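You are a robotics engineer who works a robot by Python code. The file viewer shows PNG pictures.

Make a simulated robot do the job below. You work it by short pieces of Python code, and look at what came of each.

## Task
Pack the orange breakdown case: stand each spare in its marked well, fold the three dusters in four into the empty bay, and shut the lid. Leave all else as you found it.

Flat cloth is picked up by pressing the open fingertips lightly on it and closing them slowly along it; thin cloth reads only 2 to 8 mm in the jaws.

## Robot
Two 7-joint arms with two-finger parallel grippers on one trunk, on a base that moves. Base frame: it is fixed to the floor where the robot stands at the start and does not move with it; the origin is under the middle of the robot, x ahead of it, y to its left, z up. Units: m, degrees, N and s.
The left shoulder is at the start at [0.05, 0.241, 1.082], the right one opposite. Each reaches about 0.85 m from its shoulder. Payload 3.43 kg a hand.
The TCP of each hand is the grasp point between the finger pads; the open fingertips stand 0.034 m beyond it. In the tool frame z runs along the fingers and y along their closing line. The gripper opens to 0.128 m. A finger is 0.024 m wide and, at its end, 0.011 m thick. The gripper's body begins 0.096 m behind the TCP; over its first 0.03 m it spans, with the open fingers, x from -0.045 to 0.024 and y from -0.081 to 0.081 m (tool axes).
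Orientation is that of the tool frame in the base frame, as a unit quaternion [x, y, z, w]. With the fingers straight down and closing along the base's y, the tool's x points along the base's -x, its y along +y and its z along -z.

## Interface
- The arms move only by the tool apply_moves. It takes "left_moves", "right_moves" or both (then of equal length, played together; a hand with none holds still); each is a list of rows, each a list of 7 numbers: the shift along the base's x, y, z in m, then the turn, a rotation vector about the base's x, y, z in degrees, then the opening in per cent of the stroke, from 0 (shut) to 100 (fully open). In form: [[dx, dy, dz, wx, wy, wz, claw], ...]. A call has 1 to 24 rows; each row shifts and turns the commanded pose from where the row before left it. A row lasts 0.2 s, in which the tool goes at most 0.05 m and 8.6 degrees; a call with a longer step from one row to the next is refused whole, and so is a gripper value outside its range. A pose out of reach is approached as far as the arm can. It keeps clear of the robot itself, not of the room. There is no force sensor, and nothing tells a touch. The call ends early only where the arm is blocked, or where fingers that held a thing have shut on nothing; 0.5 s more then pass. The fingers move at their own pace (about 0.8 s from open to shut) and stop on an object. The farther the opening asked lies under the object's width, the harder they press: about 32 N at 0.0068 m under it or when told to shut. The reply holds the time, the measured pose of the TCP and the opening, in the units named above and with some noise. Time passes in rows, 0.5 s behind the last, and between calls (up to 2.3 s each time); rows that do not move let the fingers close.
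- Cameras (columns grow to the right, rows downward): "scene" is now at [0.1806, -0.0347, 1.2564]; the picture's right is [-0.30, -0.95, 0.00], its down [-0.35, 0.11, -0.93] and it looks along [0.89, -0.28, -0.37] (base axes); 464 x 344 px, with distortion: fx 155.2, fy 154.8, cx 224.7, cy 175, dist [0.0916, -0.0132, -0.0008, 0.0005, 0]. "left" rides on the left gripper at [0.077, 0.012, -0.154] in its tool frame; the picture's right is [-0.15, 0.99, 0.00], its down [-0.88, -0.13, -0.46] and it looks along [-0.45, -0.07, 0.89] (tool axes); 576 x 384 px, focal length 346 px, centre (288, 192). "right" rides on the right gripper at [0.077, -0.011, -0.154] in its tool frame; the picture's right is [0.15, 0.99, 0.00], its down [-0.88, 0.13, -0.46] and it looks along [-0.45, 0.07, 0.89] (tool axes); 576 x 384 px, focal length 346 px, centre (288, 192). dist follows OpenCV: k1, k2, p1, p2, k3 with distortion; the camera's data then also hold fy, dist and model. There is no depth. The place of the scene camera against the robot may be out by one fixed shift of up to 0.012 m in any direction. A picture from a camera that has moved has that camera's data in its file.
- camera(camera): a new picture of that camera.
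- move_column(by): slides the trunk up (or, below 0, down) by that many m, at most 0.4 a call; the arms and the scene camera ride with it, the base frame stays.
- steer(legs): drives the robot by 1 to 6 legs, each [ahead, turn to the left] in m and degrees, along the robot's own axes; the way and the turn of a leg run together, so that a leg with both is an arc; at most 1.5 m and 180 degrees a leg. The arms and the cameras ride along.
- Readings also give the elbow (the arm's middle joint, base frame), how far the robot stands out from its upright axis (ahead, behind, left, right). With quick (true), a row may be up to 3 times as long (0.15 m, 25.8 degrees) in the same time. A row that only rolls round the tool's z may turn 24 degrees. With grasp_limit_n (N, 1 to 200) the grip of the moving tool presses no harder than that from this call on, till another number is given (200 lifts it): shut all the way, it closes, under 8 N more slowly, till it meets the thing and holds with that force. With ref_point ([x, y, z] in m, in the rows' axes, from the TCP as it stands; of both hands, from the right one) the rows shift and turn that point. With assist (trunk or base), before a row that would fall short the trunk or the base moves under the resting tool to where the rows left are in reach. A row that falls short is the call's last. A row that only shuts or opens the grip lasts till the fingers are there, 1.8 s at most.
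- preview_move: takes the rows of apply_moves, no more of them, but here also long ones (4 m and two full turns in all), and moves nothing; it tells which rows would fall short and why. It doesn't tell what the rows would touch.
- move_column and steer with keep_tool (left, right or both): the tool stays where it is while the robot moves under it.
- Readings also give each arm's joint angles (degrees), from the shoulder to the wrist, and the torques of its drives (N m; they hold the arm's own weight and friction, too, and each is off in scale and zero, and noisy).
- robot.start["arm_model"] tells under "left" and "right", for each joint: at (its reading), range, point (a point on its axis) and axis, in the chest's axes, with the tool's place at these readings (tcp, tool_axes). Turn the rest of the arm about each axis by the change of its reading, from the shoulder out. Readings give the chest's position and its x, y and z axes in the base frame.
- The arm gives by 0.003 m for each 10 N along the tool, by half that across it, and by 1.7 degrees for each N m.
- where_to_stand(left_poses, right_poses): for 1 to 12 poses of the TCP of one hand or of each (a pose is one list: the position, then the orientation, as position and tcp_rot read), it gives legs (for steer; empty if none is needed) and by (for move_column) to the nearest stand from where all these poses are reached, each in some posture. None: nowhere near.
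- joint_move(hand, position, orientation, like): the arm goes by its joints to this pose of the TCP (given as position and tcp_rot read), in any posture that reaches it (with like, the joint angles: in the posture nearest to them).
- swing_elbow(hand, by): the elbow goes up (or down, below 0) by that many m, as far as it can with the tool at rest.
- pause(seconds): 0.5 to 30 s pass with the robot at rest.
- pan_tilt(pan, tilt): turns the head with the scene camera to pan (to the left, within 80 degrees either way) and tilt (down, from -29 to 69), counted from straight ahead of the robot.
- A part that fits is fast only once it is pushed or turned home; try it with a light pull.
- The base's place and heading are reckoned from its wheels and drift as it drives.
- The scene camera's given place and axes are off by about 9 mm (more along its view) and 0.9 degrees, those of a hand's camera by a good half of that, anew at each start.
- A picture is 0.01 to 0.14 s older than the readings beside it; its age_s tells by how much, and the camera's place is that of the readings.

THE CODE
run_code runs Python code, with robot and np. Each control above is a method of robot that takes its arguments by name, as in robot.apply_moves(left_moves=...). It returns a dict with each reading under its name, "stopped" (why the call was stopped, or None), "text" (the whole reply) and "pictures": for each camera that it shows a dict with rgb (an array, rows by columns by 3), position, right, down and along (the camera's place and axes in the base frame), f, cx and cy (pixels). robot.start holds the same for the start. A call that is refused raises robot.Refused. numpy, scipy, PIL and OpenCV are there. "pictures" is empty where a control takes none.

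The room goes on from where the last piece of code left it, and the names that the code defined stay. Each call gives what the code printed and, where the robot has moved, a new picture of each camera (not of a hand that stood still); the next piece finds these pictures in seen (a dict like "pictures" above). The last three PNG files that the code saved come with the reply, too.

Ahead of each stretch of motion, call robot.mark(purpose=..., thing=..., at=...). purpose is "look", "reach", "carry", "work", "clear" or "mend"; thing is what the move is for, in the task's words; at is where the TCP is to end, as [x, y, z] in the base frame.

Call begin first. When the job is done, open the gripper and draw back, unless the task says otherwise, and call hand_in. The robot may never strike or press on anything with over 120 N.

Request:
begin()

```text
The code runs in /workdir/runs/start0.
time_s: 0.0
left_position: [0.4219, 0.1271, 1.2631]
left_tcp_rot: [0.0, 1.0, 0.0, 0.001]
left_grip_width: 0.1281
left_joint angles: [154.4, 6.9, -131.0, 49.6, -26.1, 115.2, -147.0]
left_joint torques: [12.42, 1.06, 1.94, -3.69, 0.05, 0.04, 0.08]
left_elbow: [0.196, 0.263, 1.355]
right_position: [0.3923, -0.2005, 1.2355]
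right_tcp_rot: [0.001, 1.0, 0.001, 0.001]
right_grip_width: 0.1281
right_joint angles: [161.8, 22.0, -133.2, 70.9, -29.9, 109.3, -146.8]
right_joint torques: [7.52, -1.8, 2.79, -3.95, 0.06, 0.08, 0.01]
right_elbow: [0.154, -0.344, 1.356]
trunk travel left (down, up): [-0.253, 0.148]
robot x, y, heading: [0.0033, 0.0014, -0.3]
stands out: [0.47, 0.28, 0.34, 0.42]
chest position: [-0.0, 0.0, 1.0816]
chest axes: [[1.0, 0.0, 0.0], [0.0, 1.0, 0.0], [0.0, 0.0, 1.0]]
head pan, tilt: [-17.4, 21.6]
at 0 s; pictures: scene, right, left
```

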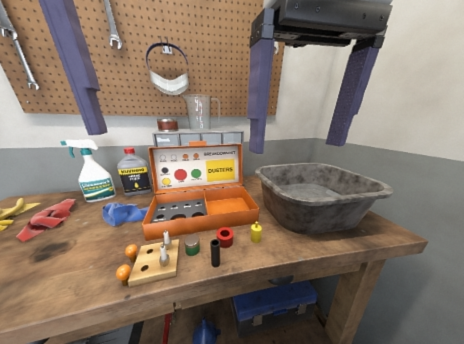

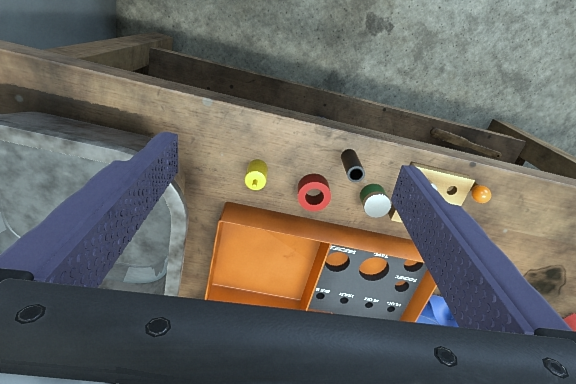

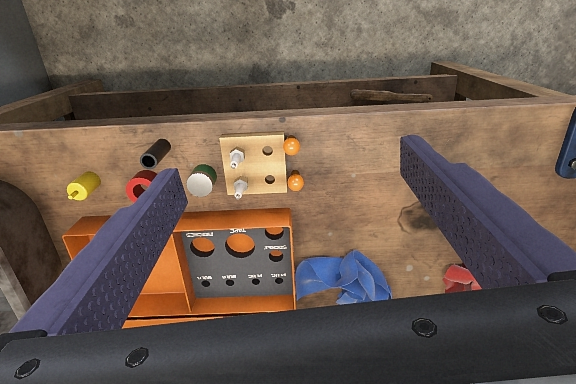

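```python
import numpy as np, cv2
from PIL import Image
S=robot.start
print(S.keys())
for k,v in S['pictures'].items():
    print(k,{a:(b if a!='rgb' else b.shape) for a,b in v.items()})
print(S['arm_model'])
def save(rgb,name,scale=3,box=None):
    if box: rgb=rgb[box[1]:box[3],box[0]:box[2]]
    im=cv2.resize(np.asarray(rgb),None,fx=scale,fy=scale,interpolation=cv2.INTER_CUBIC)
    Image.fromarray(im).save(name)
save(S['pictures']['scene']['rgb'],'a.png',3)
save(S['pictures']['left']['rgb'],'b.png',3)
save(S['pictures']['right']['rgb'],'c.png',3)
```

```text
dict_keys(['stopped', 'text', 'time_s', 'left_position', 'left_tcp_rot', 'left_grip_width', 'left_joint angles', 'left_joint torques', 'left_elbow', 'right_position', 'right_tcp_rot', 'right_grip_width', 'right_joint angles', 'right_joint torques', 'right_elbow', 'trunk travel left (down, up)', 'robot x, y, heading', 'stands out', 'chest position', 'chest axes', 'head pan, tilt', 'pictures', 'arm_model'])
scene {'position': array([ 0.1806, -0.0347,  1.2564]), 'right': array([-0.2993, -0.9541,  0.    ]), 'down': array([-0.3506,  0.11  , -0.93  ]), 'along': array([ 0.8874, -0.2784, -0.3674]), 'f': 155.2, 'cx': 224.7, 'cy': 175.0, 'fy': 154.8, 'dist': array([ 0.0916, -0.0132, -0.0008,  0.0005,  0.    ]), 'model': 'radial', 'age_s': 0.041, 'rgb': (344, 464, 3)}
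right {'position': array([ 0.3151, -0.2133,  1.3893]), 'right': array([-1.449e-01,  9.894e-01,  1.000e-04]), 'down': array([0.8799, 0.1288, 0.4575]), 'along': array([ 0.4526,  0.0663, -0.8892]), 'f': 345.9, 'cx': 288.0, 'cy': 192.0, 'age_s': 0.026, 'rgb': (384, 576, 3)}
left {'position': array([0.3447, 0.1382, 1.4169]), 'right': array([ 1.471e-01,  9.892e-01, -2.000e-04]), 'down': array([ 0.8796, -0.1306,  0.4573]), 'along': array([ 0.4523, -0.0675, -0.8893]), 'f': 345.9, 'cx': 288.0, 'cy': 192.0, 'age_s': 0.03, 'rgb': (384, 576, 3)}
{'left': {'at': [154.39, 6.92, -130.97, 49.65, -26.13, 115.16, -147.01], 'range': [[-66.0, 170.0], [-23.0, 147.0], [-147.0, 147.0], [2.0, 144.0], [-164.0, 164.0], [-115.0, 115.0], [-172.0, 172.0]], 'point': [[0.05, 0.1768, 0.0], [0.05, 0.2412, 0.0], [0.0899, 0.2524, 0.0833], [0.1956, 0.2635, 0.2735], [0.2668, 0.2277, 0.3306], [0.4215, 0.1271, 0.4176], [0.4216, 0.1271, 0.3626]], 'axis': [[0.0, -1.0, 0.0], [-0.9017, 0.0, 0.4323], [-0.4291, -0.1205, -0.8952], [0.6467, 0.6509, -0.3976], [-0.7584, 0.4932, -0.4261], [0.5448, 0.8386, 0.0009], [-0.0014, -0.0001, 1.0]], 'slides': [False, False, False, False, False, False, False], 'tcp': [0.4219, 0.1271, 0.1816], 'tool_axes': [[-1.0, 0.0004, -0.0014], [0.0004, 1.0, 0.0002], [0.0014, 0.0001, -1.0]]}, 'right': {'at': [161.84, 22.02, -133.25, 70.88, -29.94, 109.27, -146.81], 'range': [[-66.0, 170.0], [-23.0, 147.0], [-147.0, 147.0], [2.0, 144.0], [-164.0, 164.0], [-115.0, 115.0], [-172.0, 172.0]], 'point': [[0.05, -0.1767, 0.0], [0.05, -0.2411, 0.0], [0.0769, -0.276, 0.0819], [0.1543, -0.3439, 0.274], [0.2308, -0.3059, 0.3222], [0.392, -0.2008, 0.3899], [0.3921, -0.2007, 0.3349]], 'axis': [[0.0, -1.0, 0.0], [0.9502, 0.0, -0.3117], [0.289, -0.3749, 0.8809], [-0.612, 0.6352, 0.4711], [0.7902, 0.5153, 0.3318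], [-0.5463, 0.8376, 0.0003], [0.0014, 0.0013, -1.0]], 'slides': [False, False, False, False, False, False, False], 'tcp': [0.3923, -0.2005, 0.1539], 'tool_axes': [[-1.0, 0.0013, -0.0014], [0.0013, 1.0, 0.0013], [0.0014, 0.0013, -1.0]]}}
at 0 s; pictures: a.png, b.png, c.png
```

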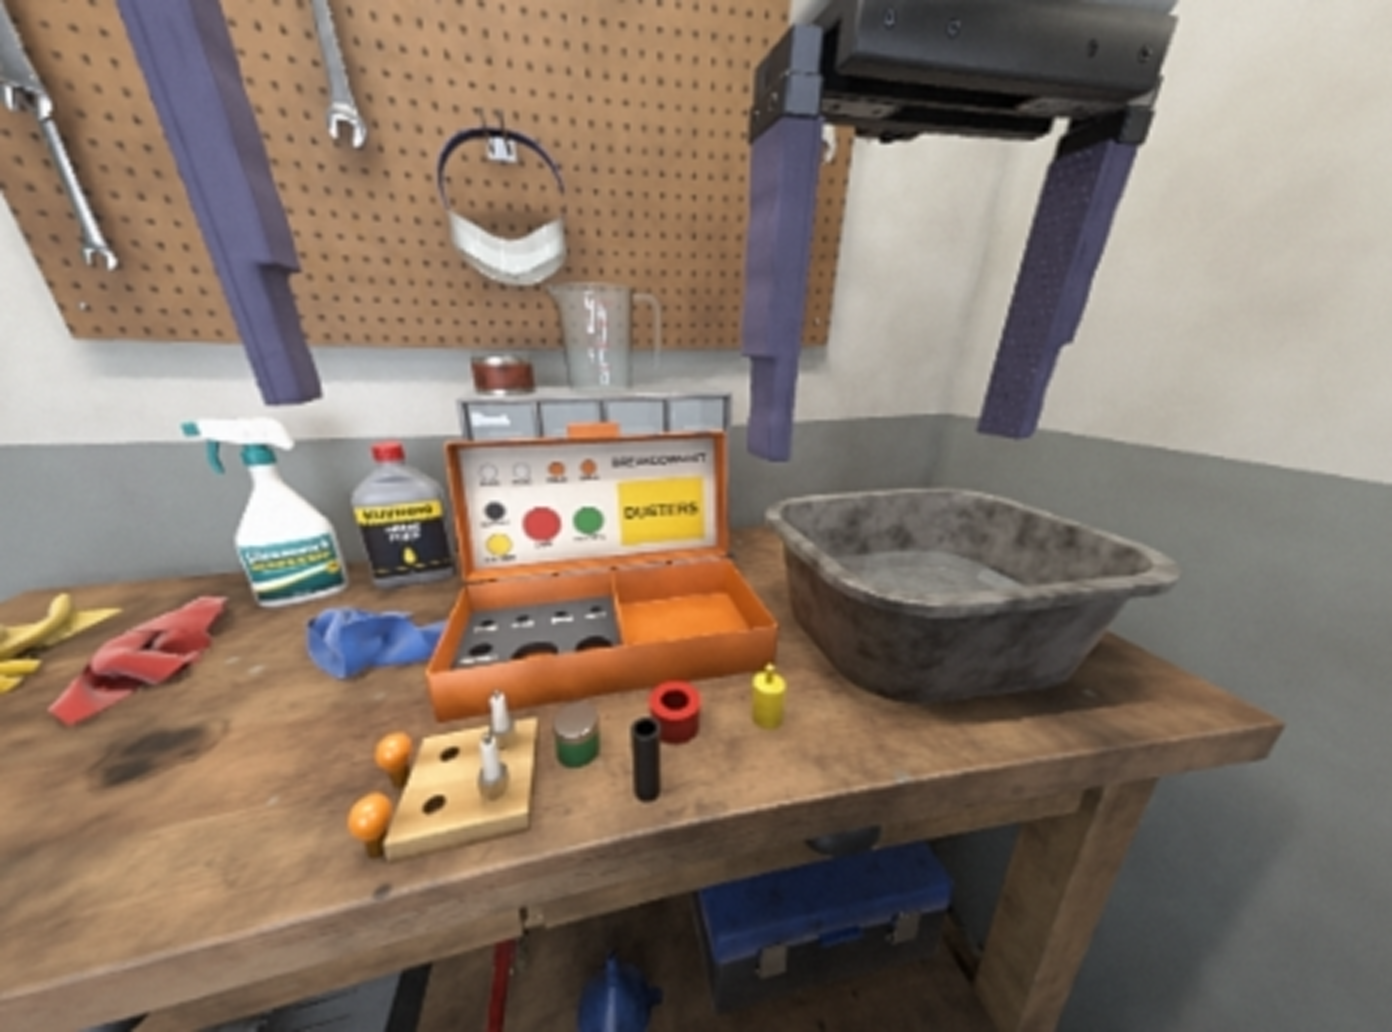

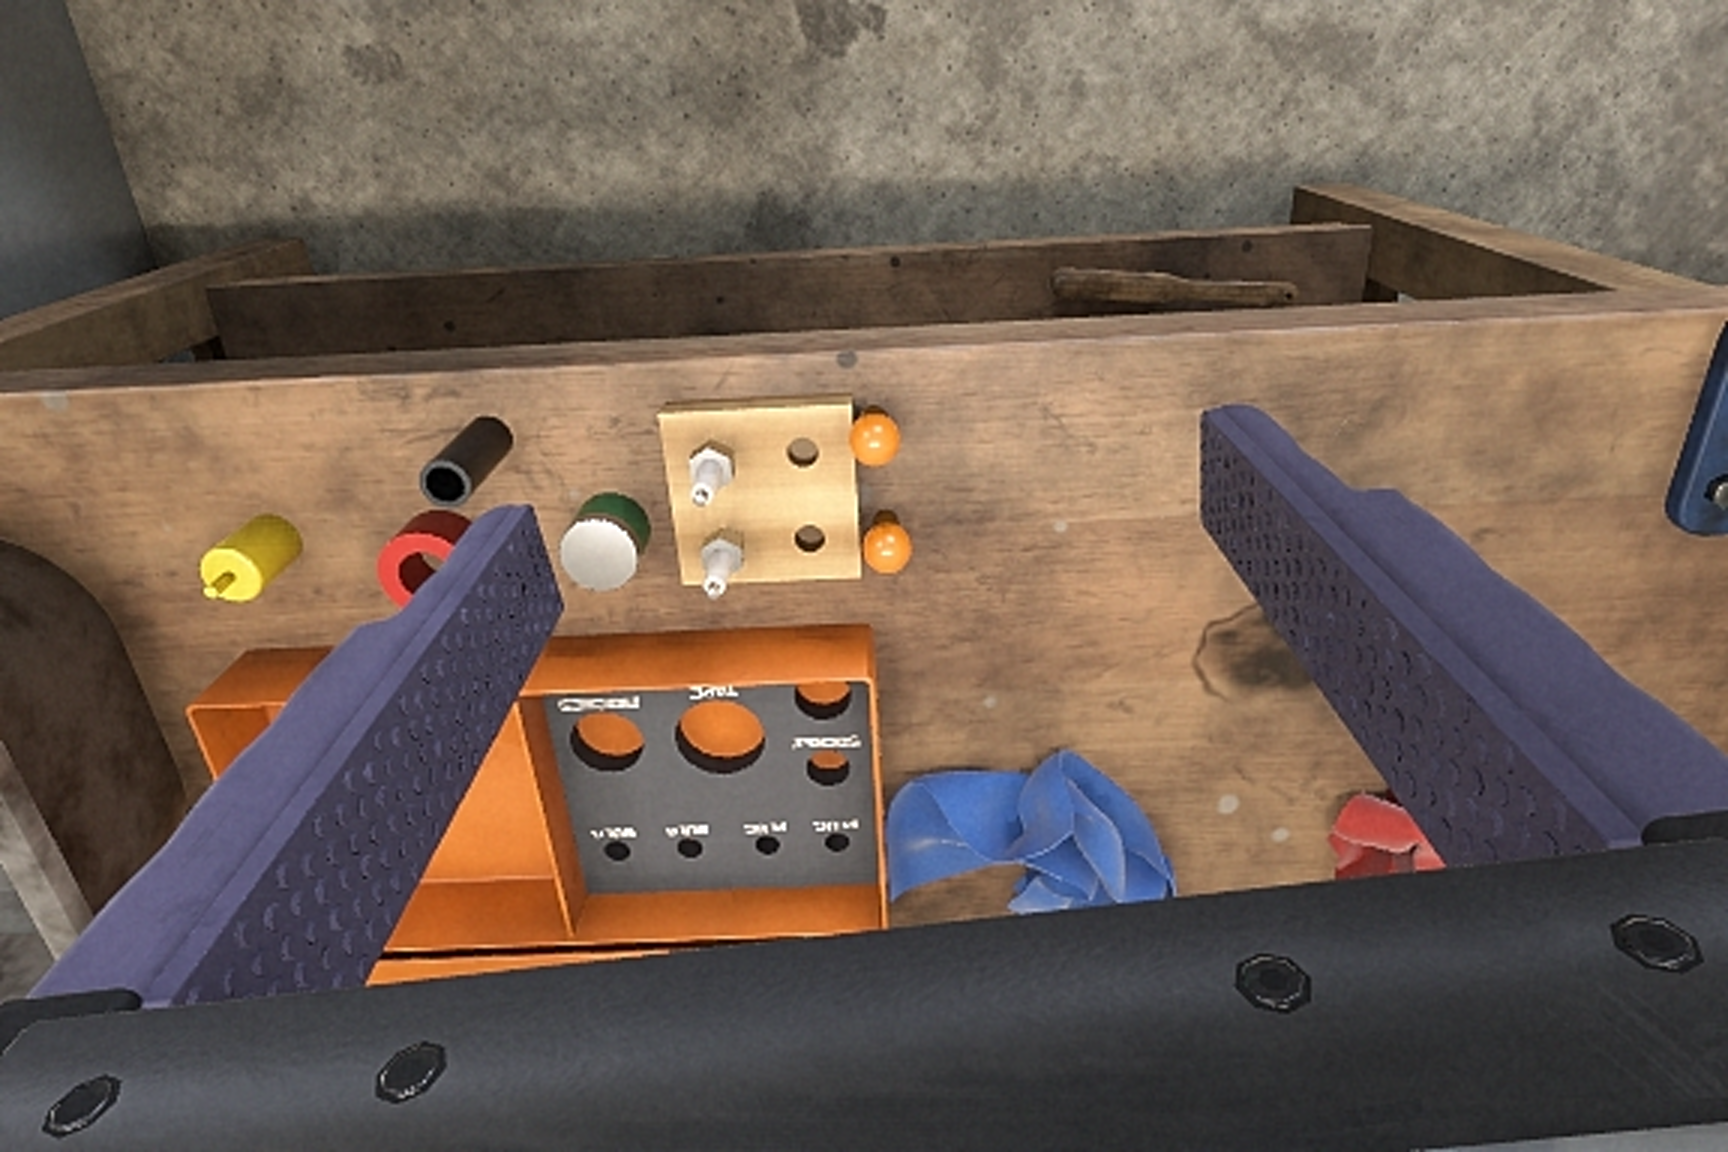

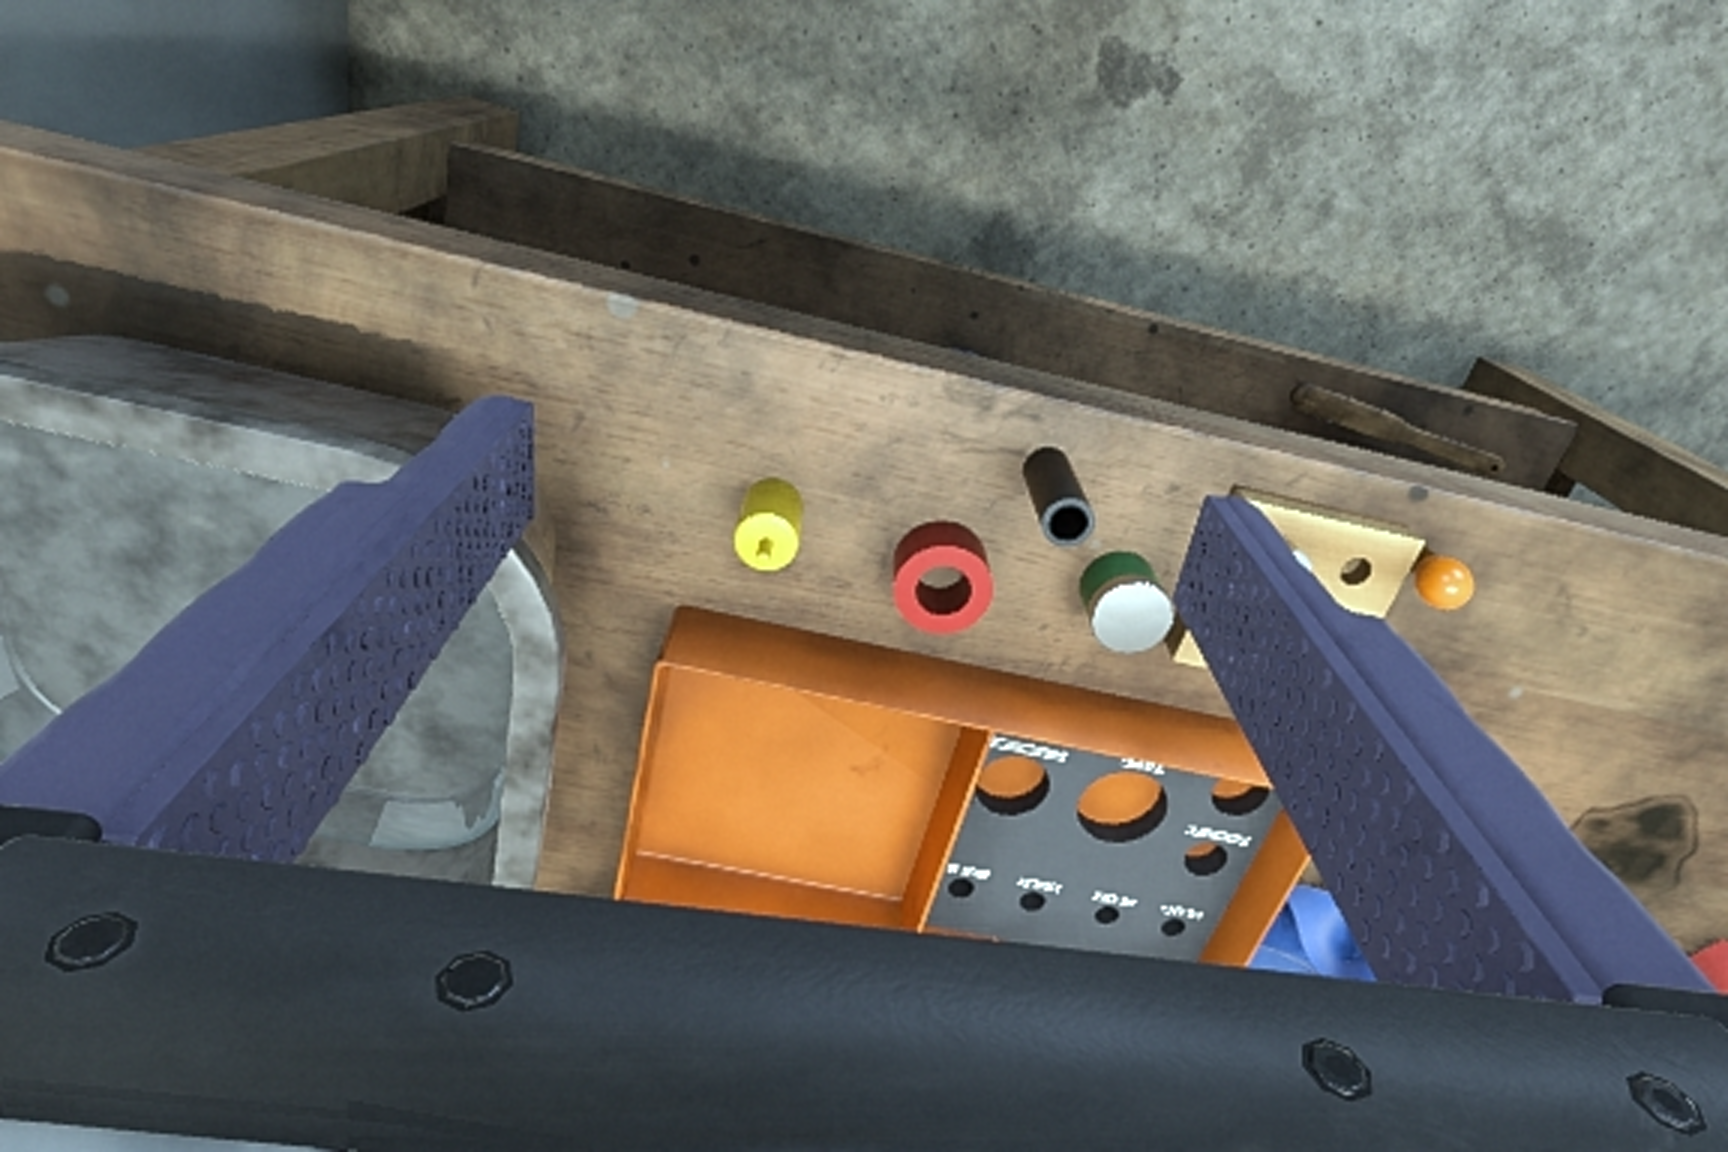

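```python
from scipy.spatial.transform import Rotation as Rot
def ray(p,u,v):
    if 'dist' in p and p.get('dist') is not None:
        K=np.array([[p['f'],0,p['cx']],[0,p.get('fy',p['f']),p['cy']],[0,0,1]])
        x,y=cv2.undistortPointsIter(np.array([[[u,v]]],float),K,np.array(p['dist']),None,None,(3,100,1e-9))[0,0]
    else:
        x=(u-p['cx'])/p['f'];y=(v-p['cy'])/p['f']
    d=x*np.array(p['right'])+y*np.array(p['down'])+np.array(p['along'])
    return np.array(p['position']),d/np.linalg.norm(d)
def onz(p,u,v,z):
    o,d=ray(p,u,v); return o+d*(z-o[2])/d[2]
def proj(p,X):
    X=np.atleast_2d(X)-p['position']
    c=np.stack([X@p['right'],X@p['down'],X@p['along']],1)
    x=c[:,0]/c[:,2];y=c[:,1]/c[:,2]
    if 'dist' in p and p.get('dist') is not None:
        k1,k2,p1,p2,k3=p['dist'];r2=x*x+y*y;f=1+k1*r2+k2*r2*r2+k3*r2**3
        x,y=x*f+2*p1*x*y+p2*(r2+2*x*x),y*f+p1*(r2+2*y*y)+2*p2*x*y
    return np.stack([x*p['f']+p['cx'],y*p.get('fy',p['f'])+p['cy']],1)
def tri(obs):
    A=np.zeros((3,3));b=np.zeros(3);R=[]
    for p,u,v in obs:
        o,d=ray(p,u,v);M=np.eye(3)-np.outer(d,d);A+=M;b+=M@o;R.append((o,M))
    X=np.linalg.solve(A,b)
    return X,[float(np.linalg.norm(M@(X-o))) for o,M in R]
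np.set_printoptions(precision=4,suppress=True,linewidth=150)
P0=S['pictures'];L0=P0['left'];R0=P0['right'];C0=P0['scene']
def u3(a,b,s=3): return ((a+0.5)/s-0.5,(b+0.5)/s-0.5)
pts={'spot':((846,358),(1418,493),(382,890)),
'spot2':((52,400),(622,305),(903,778)),
'oil tip':((210,591),(764,550),(770,666)),
'socket top':((446,482),(1067,521),(646,729)),
'tin top':((598,553),(1132,617),(576,717)),
'bulb1':((875,438),(1444,582),(370,817)),
'blockhole':((802,451),(1355,570),(433,804)),
'w tape':((720,736),(1122,805),None),
'w tin':((607,742),(1012,785),None),
'w socket':((827,766),(1205,858),None),
'w b1':((617,850),(960,887),None),
'w b2':((690,847),(1032,900),None),
'w p1':((767,844),(1106,914),None),
'w p2':((836,842),(1173,927),None),
'case FR top':((189,708),(660,661),(775,627)),
'case FR bot':((247,650),(679,606),(774,668)),
}
for k,(l,r,c) in pts.items():
    o=[(L0,*u3(*l)),(R0,*u3(*r))]
    X,e=tri(o); s=''
    if c: s=str(proj(C0,X)[0]*3+1)+str(c)+str(tri(o+[(C0,*u3(*c))]))
    print(k,X,np.round(e,4),s)
robot.mark(purpose='look',thing='dusters',at=S['left_position'])
r=robot.pan_tilt(pan=25,tilt=35)
print(r['text'])
r=robot.camera(camera='scene');C1=r['pictures']['scene']
save(C1['rgb'],'a.png',3)
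```

```text
spot [0.4851 0.1069 0.881 ] [0.003 0.003] [370.2072 872.4962](382, 890)(array([0.4863, 0.1068, 0.8682]), [0.005242339762471472, 0.006861203428407774, 0.007922547215928716])
spot2 [ 0.4456 -0.3134  0.8836] [0.0022 0.0022] [875.2718 764.4833](903, 778)(array([ 0.4423, -0.323 ,  0.8756]), [0.007349320735239999, 0.008776512953601505, 0.014420893815820639])
oil tip [ 0.5383 -0.2302  0.9457] [0.0042 0.0042] [751.959  663.0554](770, 666)(array([ 0.5366, -0.2368,  0.9433]), [0.007813635159428775, 0.007116002196991389, 0.011687795285190192])
socket top [ 0.5002 -0.0912  0.9463] [0.0022 0.0022] [627.3289 720.0211](646, 729)(array([ 0.5   , -0.0971,  0.9391]), [0.0052937942113327335, 0.007589953475571793, 0.010883840212497442])
tin top [ 0.5599 -0.0375  0.9196] [0.0024 0.0024] [561.2518 710.3831](576, 717)(array([ 0.561 , -0.0422,  0.9124]), [0.004760854339028919, 0.006841716756505591, 0.009523166067096396])
bulb1 [0.5186 0.1172 0.9163] [0.0028 0.0028] [358.42   801.1558](370, 817)(array([0.5207, 0.1173, 0.9039]), [0.005005077799180078, 0.006844310139645076, 0.007825029260723784])
blockhole [0.5248 0.0778 0.9023] [0.003 0.003] [421.7253 791.4681](433, 804)(array([0.5266, 0.0767, 0.8916]), [0.004983356541216533, 0.006366129548788003, 0.007449732540462076])
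w tape [ 0.6966 -0.0028  0.9019] [0.0035 0.0035] 
w tin [ 0.6907 -0.0712  0.9024] [0.0033 0.0033] 
w socket [0.7277 0.0576 0.9033] [0.0031 0.0031] 
w b1 [ 0.7739 -0.0867  0.9026] [0.0035 0.0035] 
w b2 [ 0.7781 -0.0397  0.9027] [0.0036 0.0036] 
w p1 [0.7831 0.0095 0.9026] [0.0036 0.0036] 
w p2 [0.786  0.0537 0.9046] [0.0037 0.0037] 
case FR top [ 0.6084 -0.2761  0.9421] [0.0029 0.0029] [760.3687 622.2153](775, 627)(array([ 0.6084, -0.2835,  0.9367]), [0.006113765504047695, 0.007105488025239173, 0.011056347397559512])
case FR bot [ 0.6083 -0.2757  0.8828] [0.0021 0.0021] [757.2665 663.3569](774, 668)(array([ 0.6076, -0.2839,  0.8775]), [0.006393487380632764, 0.007989719644885972, 0.013090172350207116])
time_s: 1.5
left_position: [0.4219, 0.1271, 1.2631]
left_tcp_rot: [0.0, 1.0, 0.0, 0.001]
left_grip_width: 0.1281
left_joint angles: [154.4, 6.9, -131.0, 49.7, -26.1, 115.2, -147.0]
left_joint torques: [12.4, 1.1, 1.82, -3.47, 0.08, 0.05, 0.09]
left_elbow: [0.196, 0.263, 1.355]
right_position: [0.3923, -0.2005, 1.2355]
right_tcp_rot: [0.001, 1.0, 0.001, 0.001]
right_grip_width: 0.1281
right_joint angles: [161.8, 22.0, -133.2, 70.9, -29.9, 109.3, -146.8]
right_joint torques: [7.37, -1.88, 2.74, -3.92, 0.05, 0.06, 0.01]
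right_elbow: [0.154, -0.344, 1.356]
trunk travel left (down, up): [-0.253, 0.148]
robot x, y, heading: [0.0033, 0.0014, -0.3]
stands out: [0.47, 0.28, 0.34, 0.42]
chest position: [-0.0, 0.0, 1.0816]
chest axes: [[1.0, 0.0, 0.0], [0.0, 1.0, 0.0], [0.0, 0.0, 1.0]]
head pan, tilt: [24.9, 35.0]
at 1 s; pictures: scene, a.png
```

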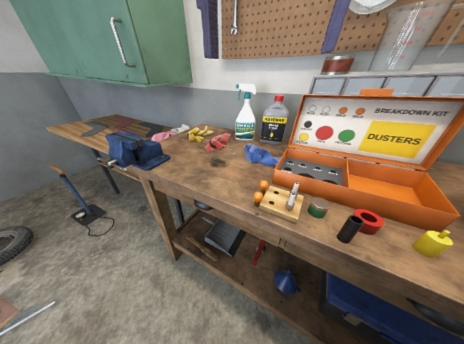

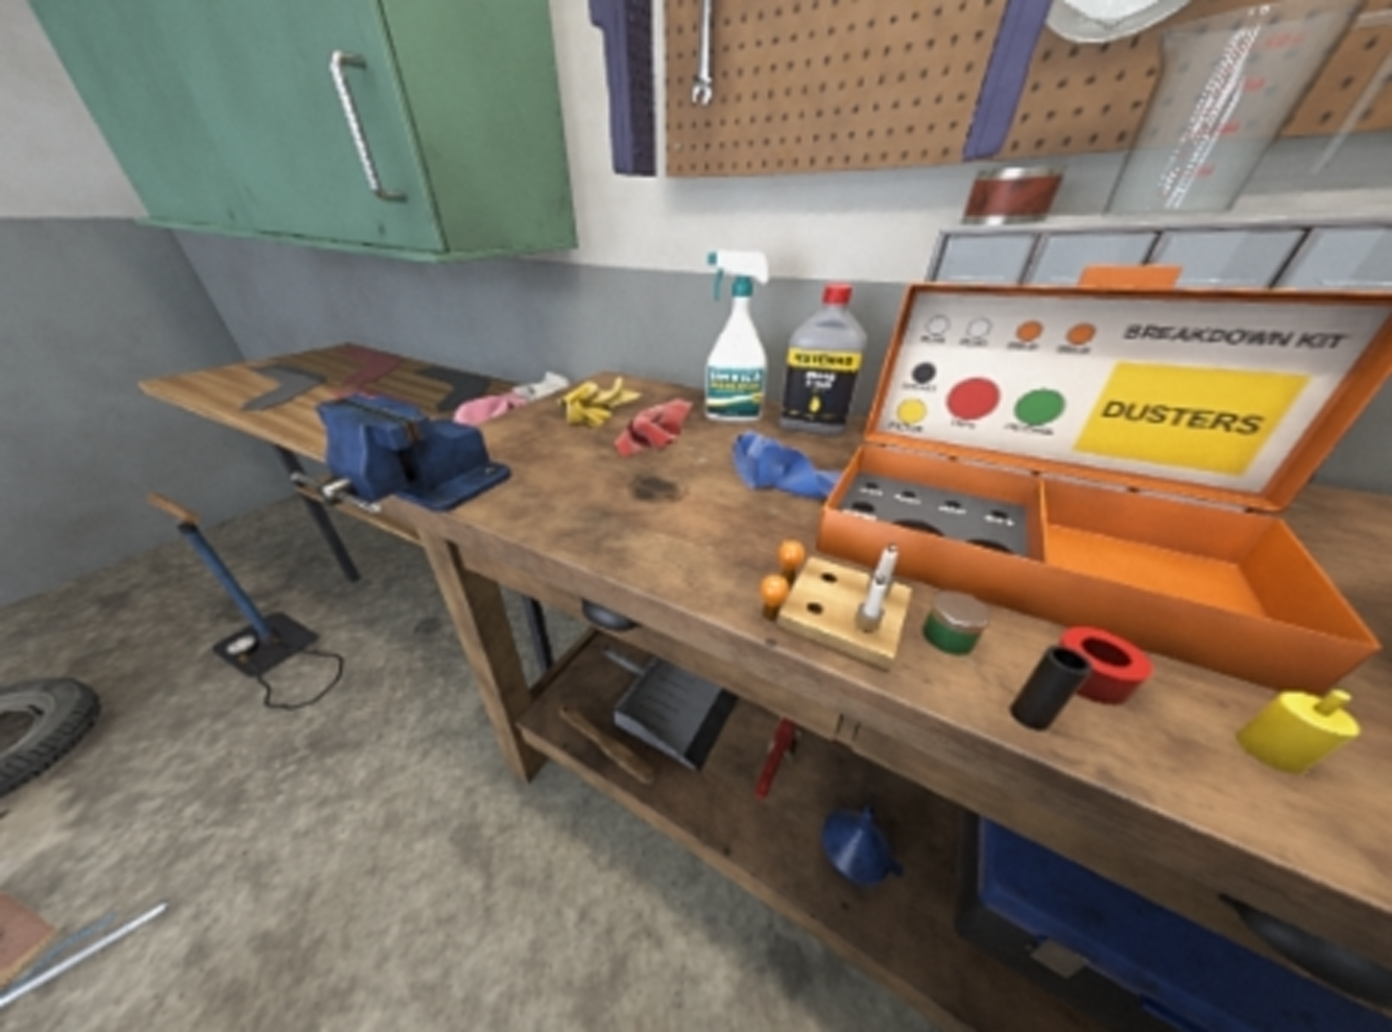

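```python
pts={'shelfR':((207,288),(450,146)),'shelfL':((1368,227),(1573,424)),'legL':((1295,188),(1478,358)),'legR':((301,240),(518,112))}
for k,(l,r) in pts.items(): print(k,tri([(L0,*u3(*l)),(R0,*u3(*r))]))
for q in [(0,395),(846,342),(1700,310)]: print('edge',onz(L0,*u3(*q),0.881))
for nm,q in dict(blue=(780,470),red=(650,430),yellow=(595,405),viseR=(510,472),viseF=(440,508),benchBL=(610,373),spray=(735,420),bottle=(812,432)).items(): print(nm,onz(C1,*u3(*q),0.875))
# fingers projected
def T_of(r,h):
    return np.array(r[h+'_position']),Rot.from_quat(r[h+'_tcp_rot']).as_matrix()
for h,p in (('left',L0),('right',R0)):
    t,Rm=T_of(S,h)
    F=np.array([[sx*0.012,sy*0.064,0.034] for sy in(-1,1) for sx in (1,-1)])
    print(h,proj(p,F@Rm.T+t)*3+1)
def quat(yaw=0,tilt=0,roll=0):
    # tilt>0: fingers lean forward (away from robot)
    Rm=Rot.from_euler('z',yaw,degrees=True)*Rot.from_euler('y',-tilt,degrees=True)*Rot.from_euler('x',roll,degrees=True)*Rot.from_quat([0,1,0,0])
    return Rm
for tl in (0,15,25):
    q=list(quat(-5,tl).as_quat())
    print(tl,quat(-5,tl).as_matrix()[:,2])
    lp=[[0.52,0.117,0.93]+q,[0.786,0.054,0.95]+q,[0.774,-0.087,0.94]+q,[0.786,0.054,1.02]+q]
    rp=[[0.54,-0.23,0.94]+q,[0.68,0.06,0.95]+q,[0.727,0.058,0.96]+q,[0.727,0.058,1.03]+q]
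    print(robot.where_to_stand(left_poses=lp)['text'])
    print(robot.where_to_stand(right_poses=rp)['text'])
    print(robot.where_to_stand(left_poses=lp,right_poses=rp)['text'])
```

```text
shelfR (array([ 0.4724, -0.6192,  0.2465]), [0.003628764472941014, 0.0036287644729410583])
shelfL (array([0.5902, 0.6479, 0.2498]), [0.008079357429321109, 0.008079357429321043])
legL (array([0.5766, 0.6532, 0.0205]), [0.009561599687929875, 0.009561599687929618])
legR (array([ 0.4545, -0.6155,  0.0257]), [0.006376173725771876, 0.0063761737257719475])
edge [ 0.4417 -0.3423  0.881 ]
edge [0.4799 0.108  0.881 ]
edge [0.5279 0.5437 0.881 ]
blue [0.8411 0.1737 0.875 ]
red [0.8949 0.4352 0.875 ]
yellow [0.9596 0.5981 0.875 ]
viseR [0.654  0.5578 0.875 ]
viseF [0.5315 0.5715 0.875 ]
benchBL [1.1588 0.6826 0.875 ]
spray [1.0071 0.3062 0.875 ]
bottle [1.0096 0.1586 0.875 ]
left [[ 532.2594  480.889 ]
 [ 566.4405  589.008 ]
 [1198.2093  386.6965]
 [1198.5069  504.3968]]
right [[ 542.6407  387.6681]
 [ 541.8016  505.1853]
 [1207.7272  482.1573]
 [1173.0533  590.2297]]
0 [ 0.  0. -1.]
legs: [[0.0, -45.0], [0.1061, 0.0], [0.0, -15.0]]
by: 0.1
legs: [[0.0, 33.7], [0.2704, 0.0], [0.0, -33.7]]
by: 0.1
legs: None
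by: None
15 [ 0.2578 -0.0226 -0.9659]
legs: [[0.0, -26.6], [0.1677, 0.0], [0.0, -3.4]]
by: -0.1
legs: [[0.0, 18.4], [0.2372, 0.0], [0.0, -18.4]]
by: 0.0
legs: None
by: None
25 [ 0.421  -0.0368 -0.9063]
legs: [[0.0, -26.6], [0.1677, 0.0], [0.0, 11.6]]
by: -0.1
legs: [[0.0, 45.0], [0.2121, 0.0], [0.0, -45.0]]
by: 0.0
legs: [[0.0, 45.0], [0.3182, 0.0], [0.0, -75.0]]
by: 0.1
at 1 s; pictures: scene
```

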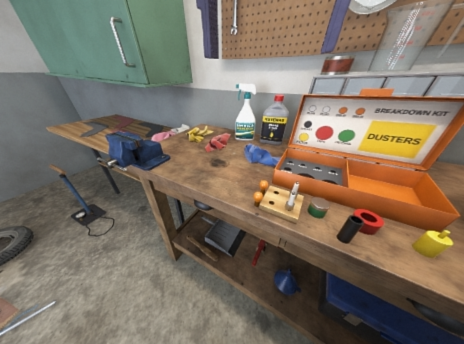

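```python
from scipy.optimize import least_squares
AM=S['arm_model']
def fk(h,q,full=False):
    m=AM[h];Rm=np.eye(3);t=np.zeros(3);pts=[]
    for i in range(7):
        a=np.array(m['axis'][i]);a=a/np.linalg.norm(a);p=np.array(m['point'][i])
        pts.append(Rm@p+t)
        Ri=Rot.from_rotvec(a*np.radians(q[i]-m['at'][i])).as_matrix()
        t=Rm@(p-Ri@p)+t;Rm=Rm@Ri
    tp=Rm@np.array(m['tcp'])+t;TR=Rm@np.array(m['tool_axes']).T
    return (tp,TR,pts) if full else (tp,TR)
def ik(h,pos,Rw,base=(0,0,0),cz=1.0816,q0=None):
    Rb=Rot.from_euler('z',base[2],degrees=True).as_matrix()
    p=Rb.T@(np.array(pos)-np.array([base[0],base[1],cz]));Rt=Rb.T@Rw.as_matrix()
    rg=np.array(AM[h]['range']);q0=np.clip(AM[h]['at'] if q0 is None else q0,rg[:,0]+2.1,rg[:,1]-2.1)
    def f(q):
        tp,TR=fk(h,q)
        return np.r_[(tp-p)*100,Rot.from_matrix(TR@Rt.T).as_rotvec()*20,(q-q0)*2e-4]
    s=least_squares(f,q0,bounds=(rg[:,0]+2,rg[:,1]-2),max_nfev=60)
    return s.x,np.linalg.norm(s.fun[:3])/100,np.degrees(np.linalg.norm(s.fun[3:6])/20)
base=(0.20,0.31,-5.4)
tests=[('right',[0.54,-0.23,0.93],-5,15),('right',[0.5,-0.09,0.95],-5,15),('right',[0.52,0.117,0.93],-5,15),('right',[0.786,0.054,0.95],-5,15),('right',[0.786,0.054,1.02],-5,15),('right',[0.774,-0.087,0.94],-5,15),('right',[0.774,-0.087,0.94],-5,0),('right',[0.786,0.054,0.95],-5,0),('right',[0.76,-0.19,0.93],-5,15),('right',[0.76,-0.19,1.1],-5,15),('right',[0.84,0.17,0.92],-5,20),('left',[0.96,0.6,0.92],-5,35),('left',[0.89,0.43,0.92],-5,25),('left',[0.6,0.4,1.2],-5,25),('left',[0.55,0.4,0.92],-5,0),('right',[0.55,0.18,0.92],-5,0)]
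for cz in (1.0816,1.18):
  for h,p,yw,tl in tests:
    q,e,ea=ik(h,p,quat(yw,tl),base,cz)
    print(cz,h,p,yw,tl,np.round(q),round(e,3),round(ea,1),fk(h,q,True)[2][3]+[0,0,cz])
```

```text
1.0816 right [0.54, -0.23, 0.93] -5 15 [ 150.   97. -131.  108.  -93.   96. -168.] 0.0 0.0 [ 0.0495 -0.5506  1.0544]
1.0816 right [0.5, -0.09, 0.95] -5 15 [ 157.   94. -133.  134.  -86.   99. -139.] 0.0 0.0 [ 0.0603 -0.5514  1.0711]
1.0816 right [0.52, 0.117, 0.93] -5 15 [ 155.   33. -138.  139.  -70.   52.  -99.] 0.0 0.0 [ 0.1783 -0.3985  1.3167]
1.0816 right [0.786, 0.054, 0.95] -5 15 [ 128.   21. -139.   75.  -55.   61. -145.] 0.0 0.0 [ 0.291  -0.3414  1.2501]
1.0816 right [0.786, 0.054, 1.02] -5 15 [ 133.   19. -138.   69.  -49.   69. -150.] 0.0 0.0 [ 0.2767 -0.3304  1.2744]
1.0816 right [0.774, -0.087, 0.94] -5 15 [ 127.   37. -141.   73.  -59.   63. -161.] 0.0 0.0 [ 0.2623 -0.4179  1.2237]
1.0816 right [0.774, -0.087, 0.94] -5 0 [ 113.   29. -126.   47.  -59.   87. -170.] 0.0 0.0 [ 0.3105 -0.3786  1.1804]
1.0816 right [0.786, 0.054, 0.95] -5 0 [ 119.   13. -138.   51.  -43.   82. -159.] 0.0 0.0 [ 0.3247 -0.2975  1.2153]
1.0816 right [0.76, -0.19, 0.93] -5 15 [ 100.   54.  -92.   64.  -90.   83. -170.] 0.0 0.1 [ 0.2474 -0.4786  1.1156]
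1.0816 right [0.76, -0.19, 1.1] -5 15 [ 117.   45.  -91.   53.  -90.   99. -170.] 0.011 4.8 [ 0.2563 -0.448   1.1873]
1.0816 right [0.84, 0.17, 0.92] -5 20 [ 120.    1. -141.   60.  -50.   55. -139.] 0.0 0.0 [ 0.3259 -0.2352  1.2243]
1.0816 left [0.96, 0.6, 0.92] -5 35 [ 114.   32. -139.   56.  -61.   41. -165.] 0.0 0.0 [0.3025 0.3936 1.179 ]
1.0816 left [0.89, 0.43, 0.92] -5 25 [ 120.   16. -138.   67.  -63.   51. -141.] 0.0 0.0 [0.3192 0.3163 1.2173]
1.0816 left [0.6, 0.4, 1.2] -5 25 [ 168.   27. -121.   99.  -45.   84. -124.] 0.0 0.0 [0.1191 0.3673 1.3569]
1.0816 left [0.55, 0.4, 0.92] -5 0 [ 148.   22. -137.  124.  -47.   54. -115.] 0.0 0.0 [0.2193 0.3428 1.3214]
1.0816 right [0.55, 0.18, 0.92] -5 0 [ 146.   15. -138.  117.  -42.   53. -119.] 0.0 0.0 [ 0.2299 -0.3071  1.3261]
1.18 right [0.54, -0.23, 0.93] -5 15 [ 139.  101. -136.  109. -100.   80. -168.] 0.0 0.0 [ 0.0313 -0.5482  1.137 ]
1.18 right [0.5, -0.09, 0.95] -5 15 [ 142.  100. -138.  137. -103.   86. -140.] 0.0 0.0 [ 0.0364 -0.5487  1.1385]
1.18 right [0.52, 0.117, 0.93] -5 15 [ 127.   36. -133.  141. -103.   58.  -79.] 0.0 0.0 [ 0.2651 -0.4131  1.3237]
1.18 right [0.786, 0.054, 0.95] -5 15 [ 119.   21. -141.   78.  -62.   50. -140.] 0.0 0.0 [ 0.3148 -0.3404  1.3086]
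1.18 right [0.786, 0.054, 1.02] -5 15 [ 125.   22. -139.   77.  -57.   58. -143.] 0.0 0.0 [ 0.2976 -0.3433  1.3374]
1.18 right [0.774, -0.087, 0.94] -5 15 [ 116.   40. -138.   75.  -68.   54. -156.] 0.0 0.0 [ 0.2798 -0.428   1.2736]
1.18 right [0.774, -0.087, 0.94] -5 0 [ 108.   29. -136.   51.  -53.   73. -170.] 0.0 0.0 [ 0.3199 -0.3779  1.2505]
1.18 right [0.786, 0.054, 0.95] -5 0 [ 111.   14. -140.   55.  -45.   70. -157.] 0.0 0.0 [ 0.3393 -0.302   1.2755]
1.18 right [0.76, -0.19, 0.93] -5 15 [ 104.   52. -120.   66.  -77.   62. -170.] 0.0 0.0 [ 0.2507 -0.4748  1.2199]
1.18 right [0.76, -0.19, 1.1] -5 15 [ 107.   51.  -91.   60.  -90.   91. -170.] 0.003 1.5 [ 0.2517 -0.4692  1.2418]
1.18 right [0.84, 0.17, 0.92] -5 20 [ 110.    1. -143.   61.  -57.   46. -133.] 0.0 0.0 [ 0.3463 -0.2322  1.2732]
1.18 left [0.96, 0.6, 0.92] -5 35 [ 102.   32. -136.   55.  -68.   32. -161.] 0.0 0.0 [0.3165 0.3947 1.2237]
1.18 left [0.89, 0.43, 0.92] -5 25 [ 110.   16. -140.   67.  -71.   42. -135.] 0.0 0.0 [0.3394 0.3133 1.2669]
1.18 left [0.6, 0.4, 1.2] -5 25 [ 168.   28. -129.  117.  -50.   67. -116.] 0.0 0.0 [0.1207 0.3721 1.4527]
1.18 left [0.55, 0.4, 0.92] -5 0 [ 130.   21. -138.  126.  -70.   46.  -99.] 0.0 0.0 [0.2849 0.3374 1.3591]
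1.18 right [0.55, 0.18, 0.92] -5 0 [ 131.   13. -139.  119.  -62.   44. -105.] 0.0 0.0 [ 0.2913 -0.2993  1.3668]
at 1 s; pictures: none, as the robot has not moved
```

```python
robot.mark(purpose='reach',thing='spares and dusters (stand at the bench)',at=[0.50,0.09,1.2355])
r=robot.steer(legs=[[0,74],[0.31,0],[0.04,-79.1]])
print(r['text'])
r=robot.pan_tilt(pan=0,tilt=52)
def snap(*cams):
    return [robot.camera(camera=c)['pictures'][c] for c in cams]
C2,L2,R2=snap('scene','left','right');r2=r
save(C2['rgb'],'a.png',3);save(L2['rgb'],'b.png',3);save(R2['rgb'],'c.png',3)
```

```text
time_s: 10.4
left_position: [0.5475, 0.4172, 1.2631]
left_tcp_rot: [0.044, 0.999, 0.0, 0.001]
left_grip_width: 0.1281
left_joint angles: [154.3, 7.0, -130.7, 49.6, -26.3, 115.2, -146.9]
left_joint torques: [11.99, 0.73, 1.82, -3.63, 0.09, 0.06, 0.09]
left_elbow: [0.334, 0.573, 1.355]
right_position: [0.489, 0.0935, 1.2354]
right_tcp_rot: [0.045, 0.999, 0.001, 0.001]
right_grip_width: 0.1281
right_joint angles: [161.8, 22.1, -133.1, 70.9, -30.1, 109.3, -146.7]
right_joint torques: [7.27, -2.02, 2.91, -4.03, 0.06, 0.07, -0.01]
right_elbow: [0.24, -0.029, 1.355]
trunk travel left (down, up): [-0.253, 0.148]
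robot x, y, heading: [0.1145, 0.328, -5.1]
stands out: [0.47, 0.28, 0.34, 0.42]
chest position: [0.1159, 0.3276, 1.0816]
chest axes: [[0.9962, -0.0876, 0.0], [0.0876, 0.9962, 0.0002], [-0.0001, -0.0002, 1.0]]
head pan, tilt: [24.9, 35.0]
at 12 s; pictures: scene, right, left, a.png, b.png, c.png
```

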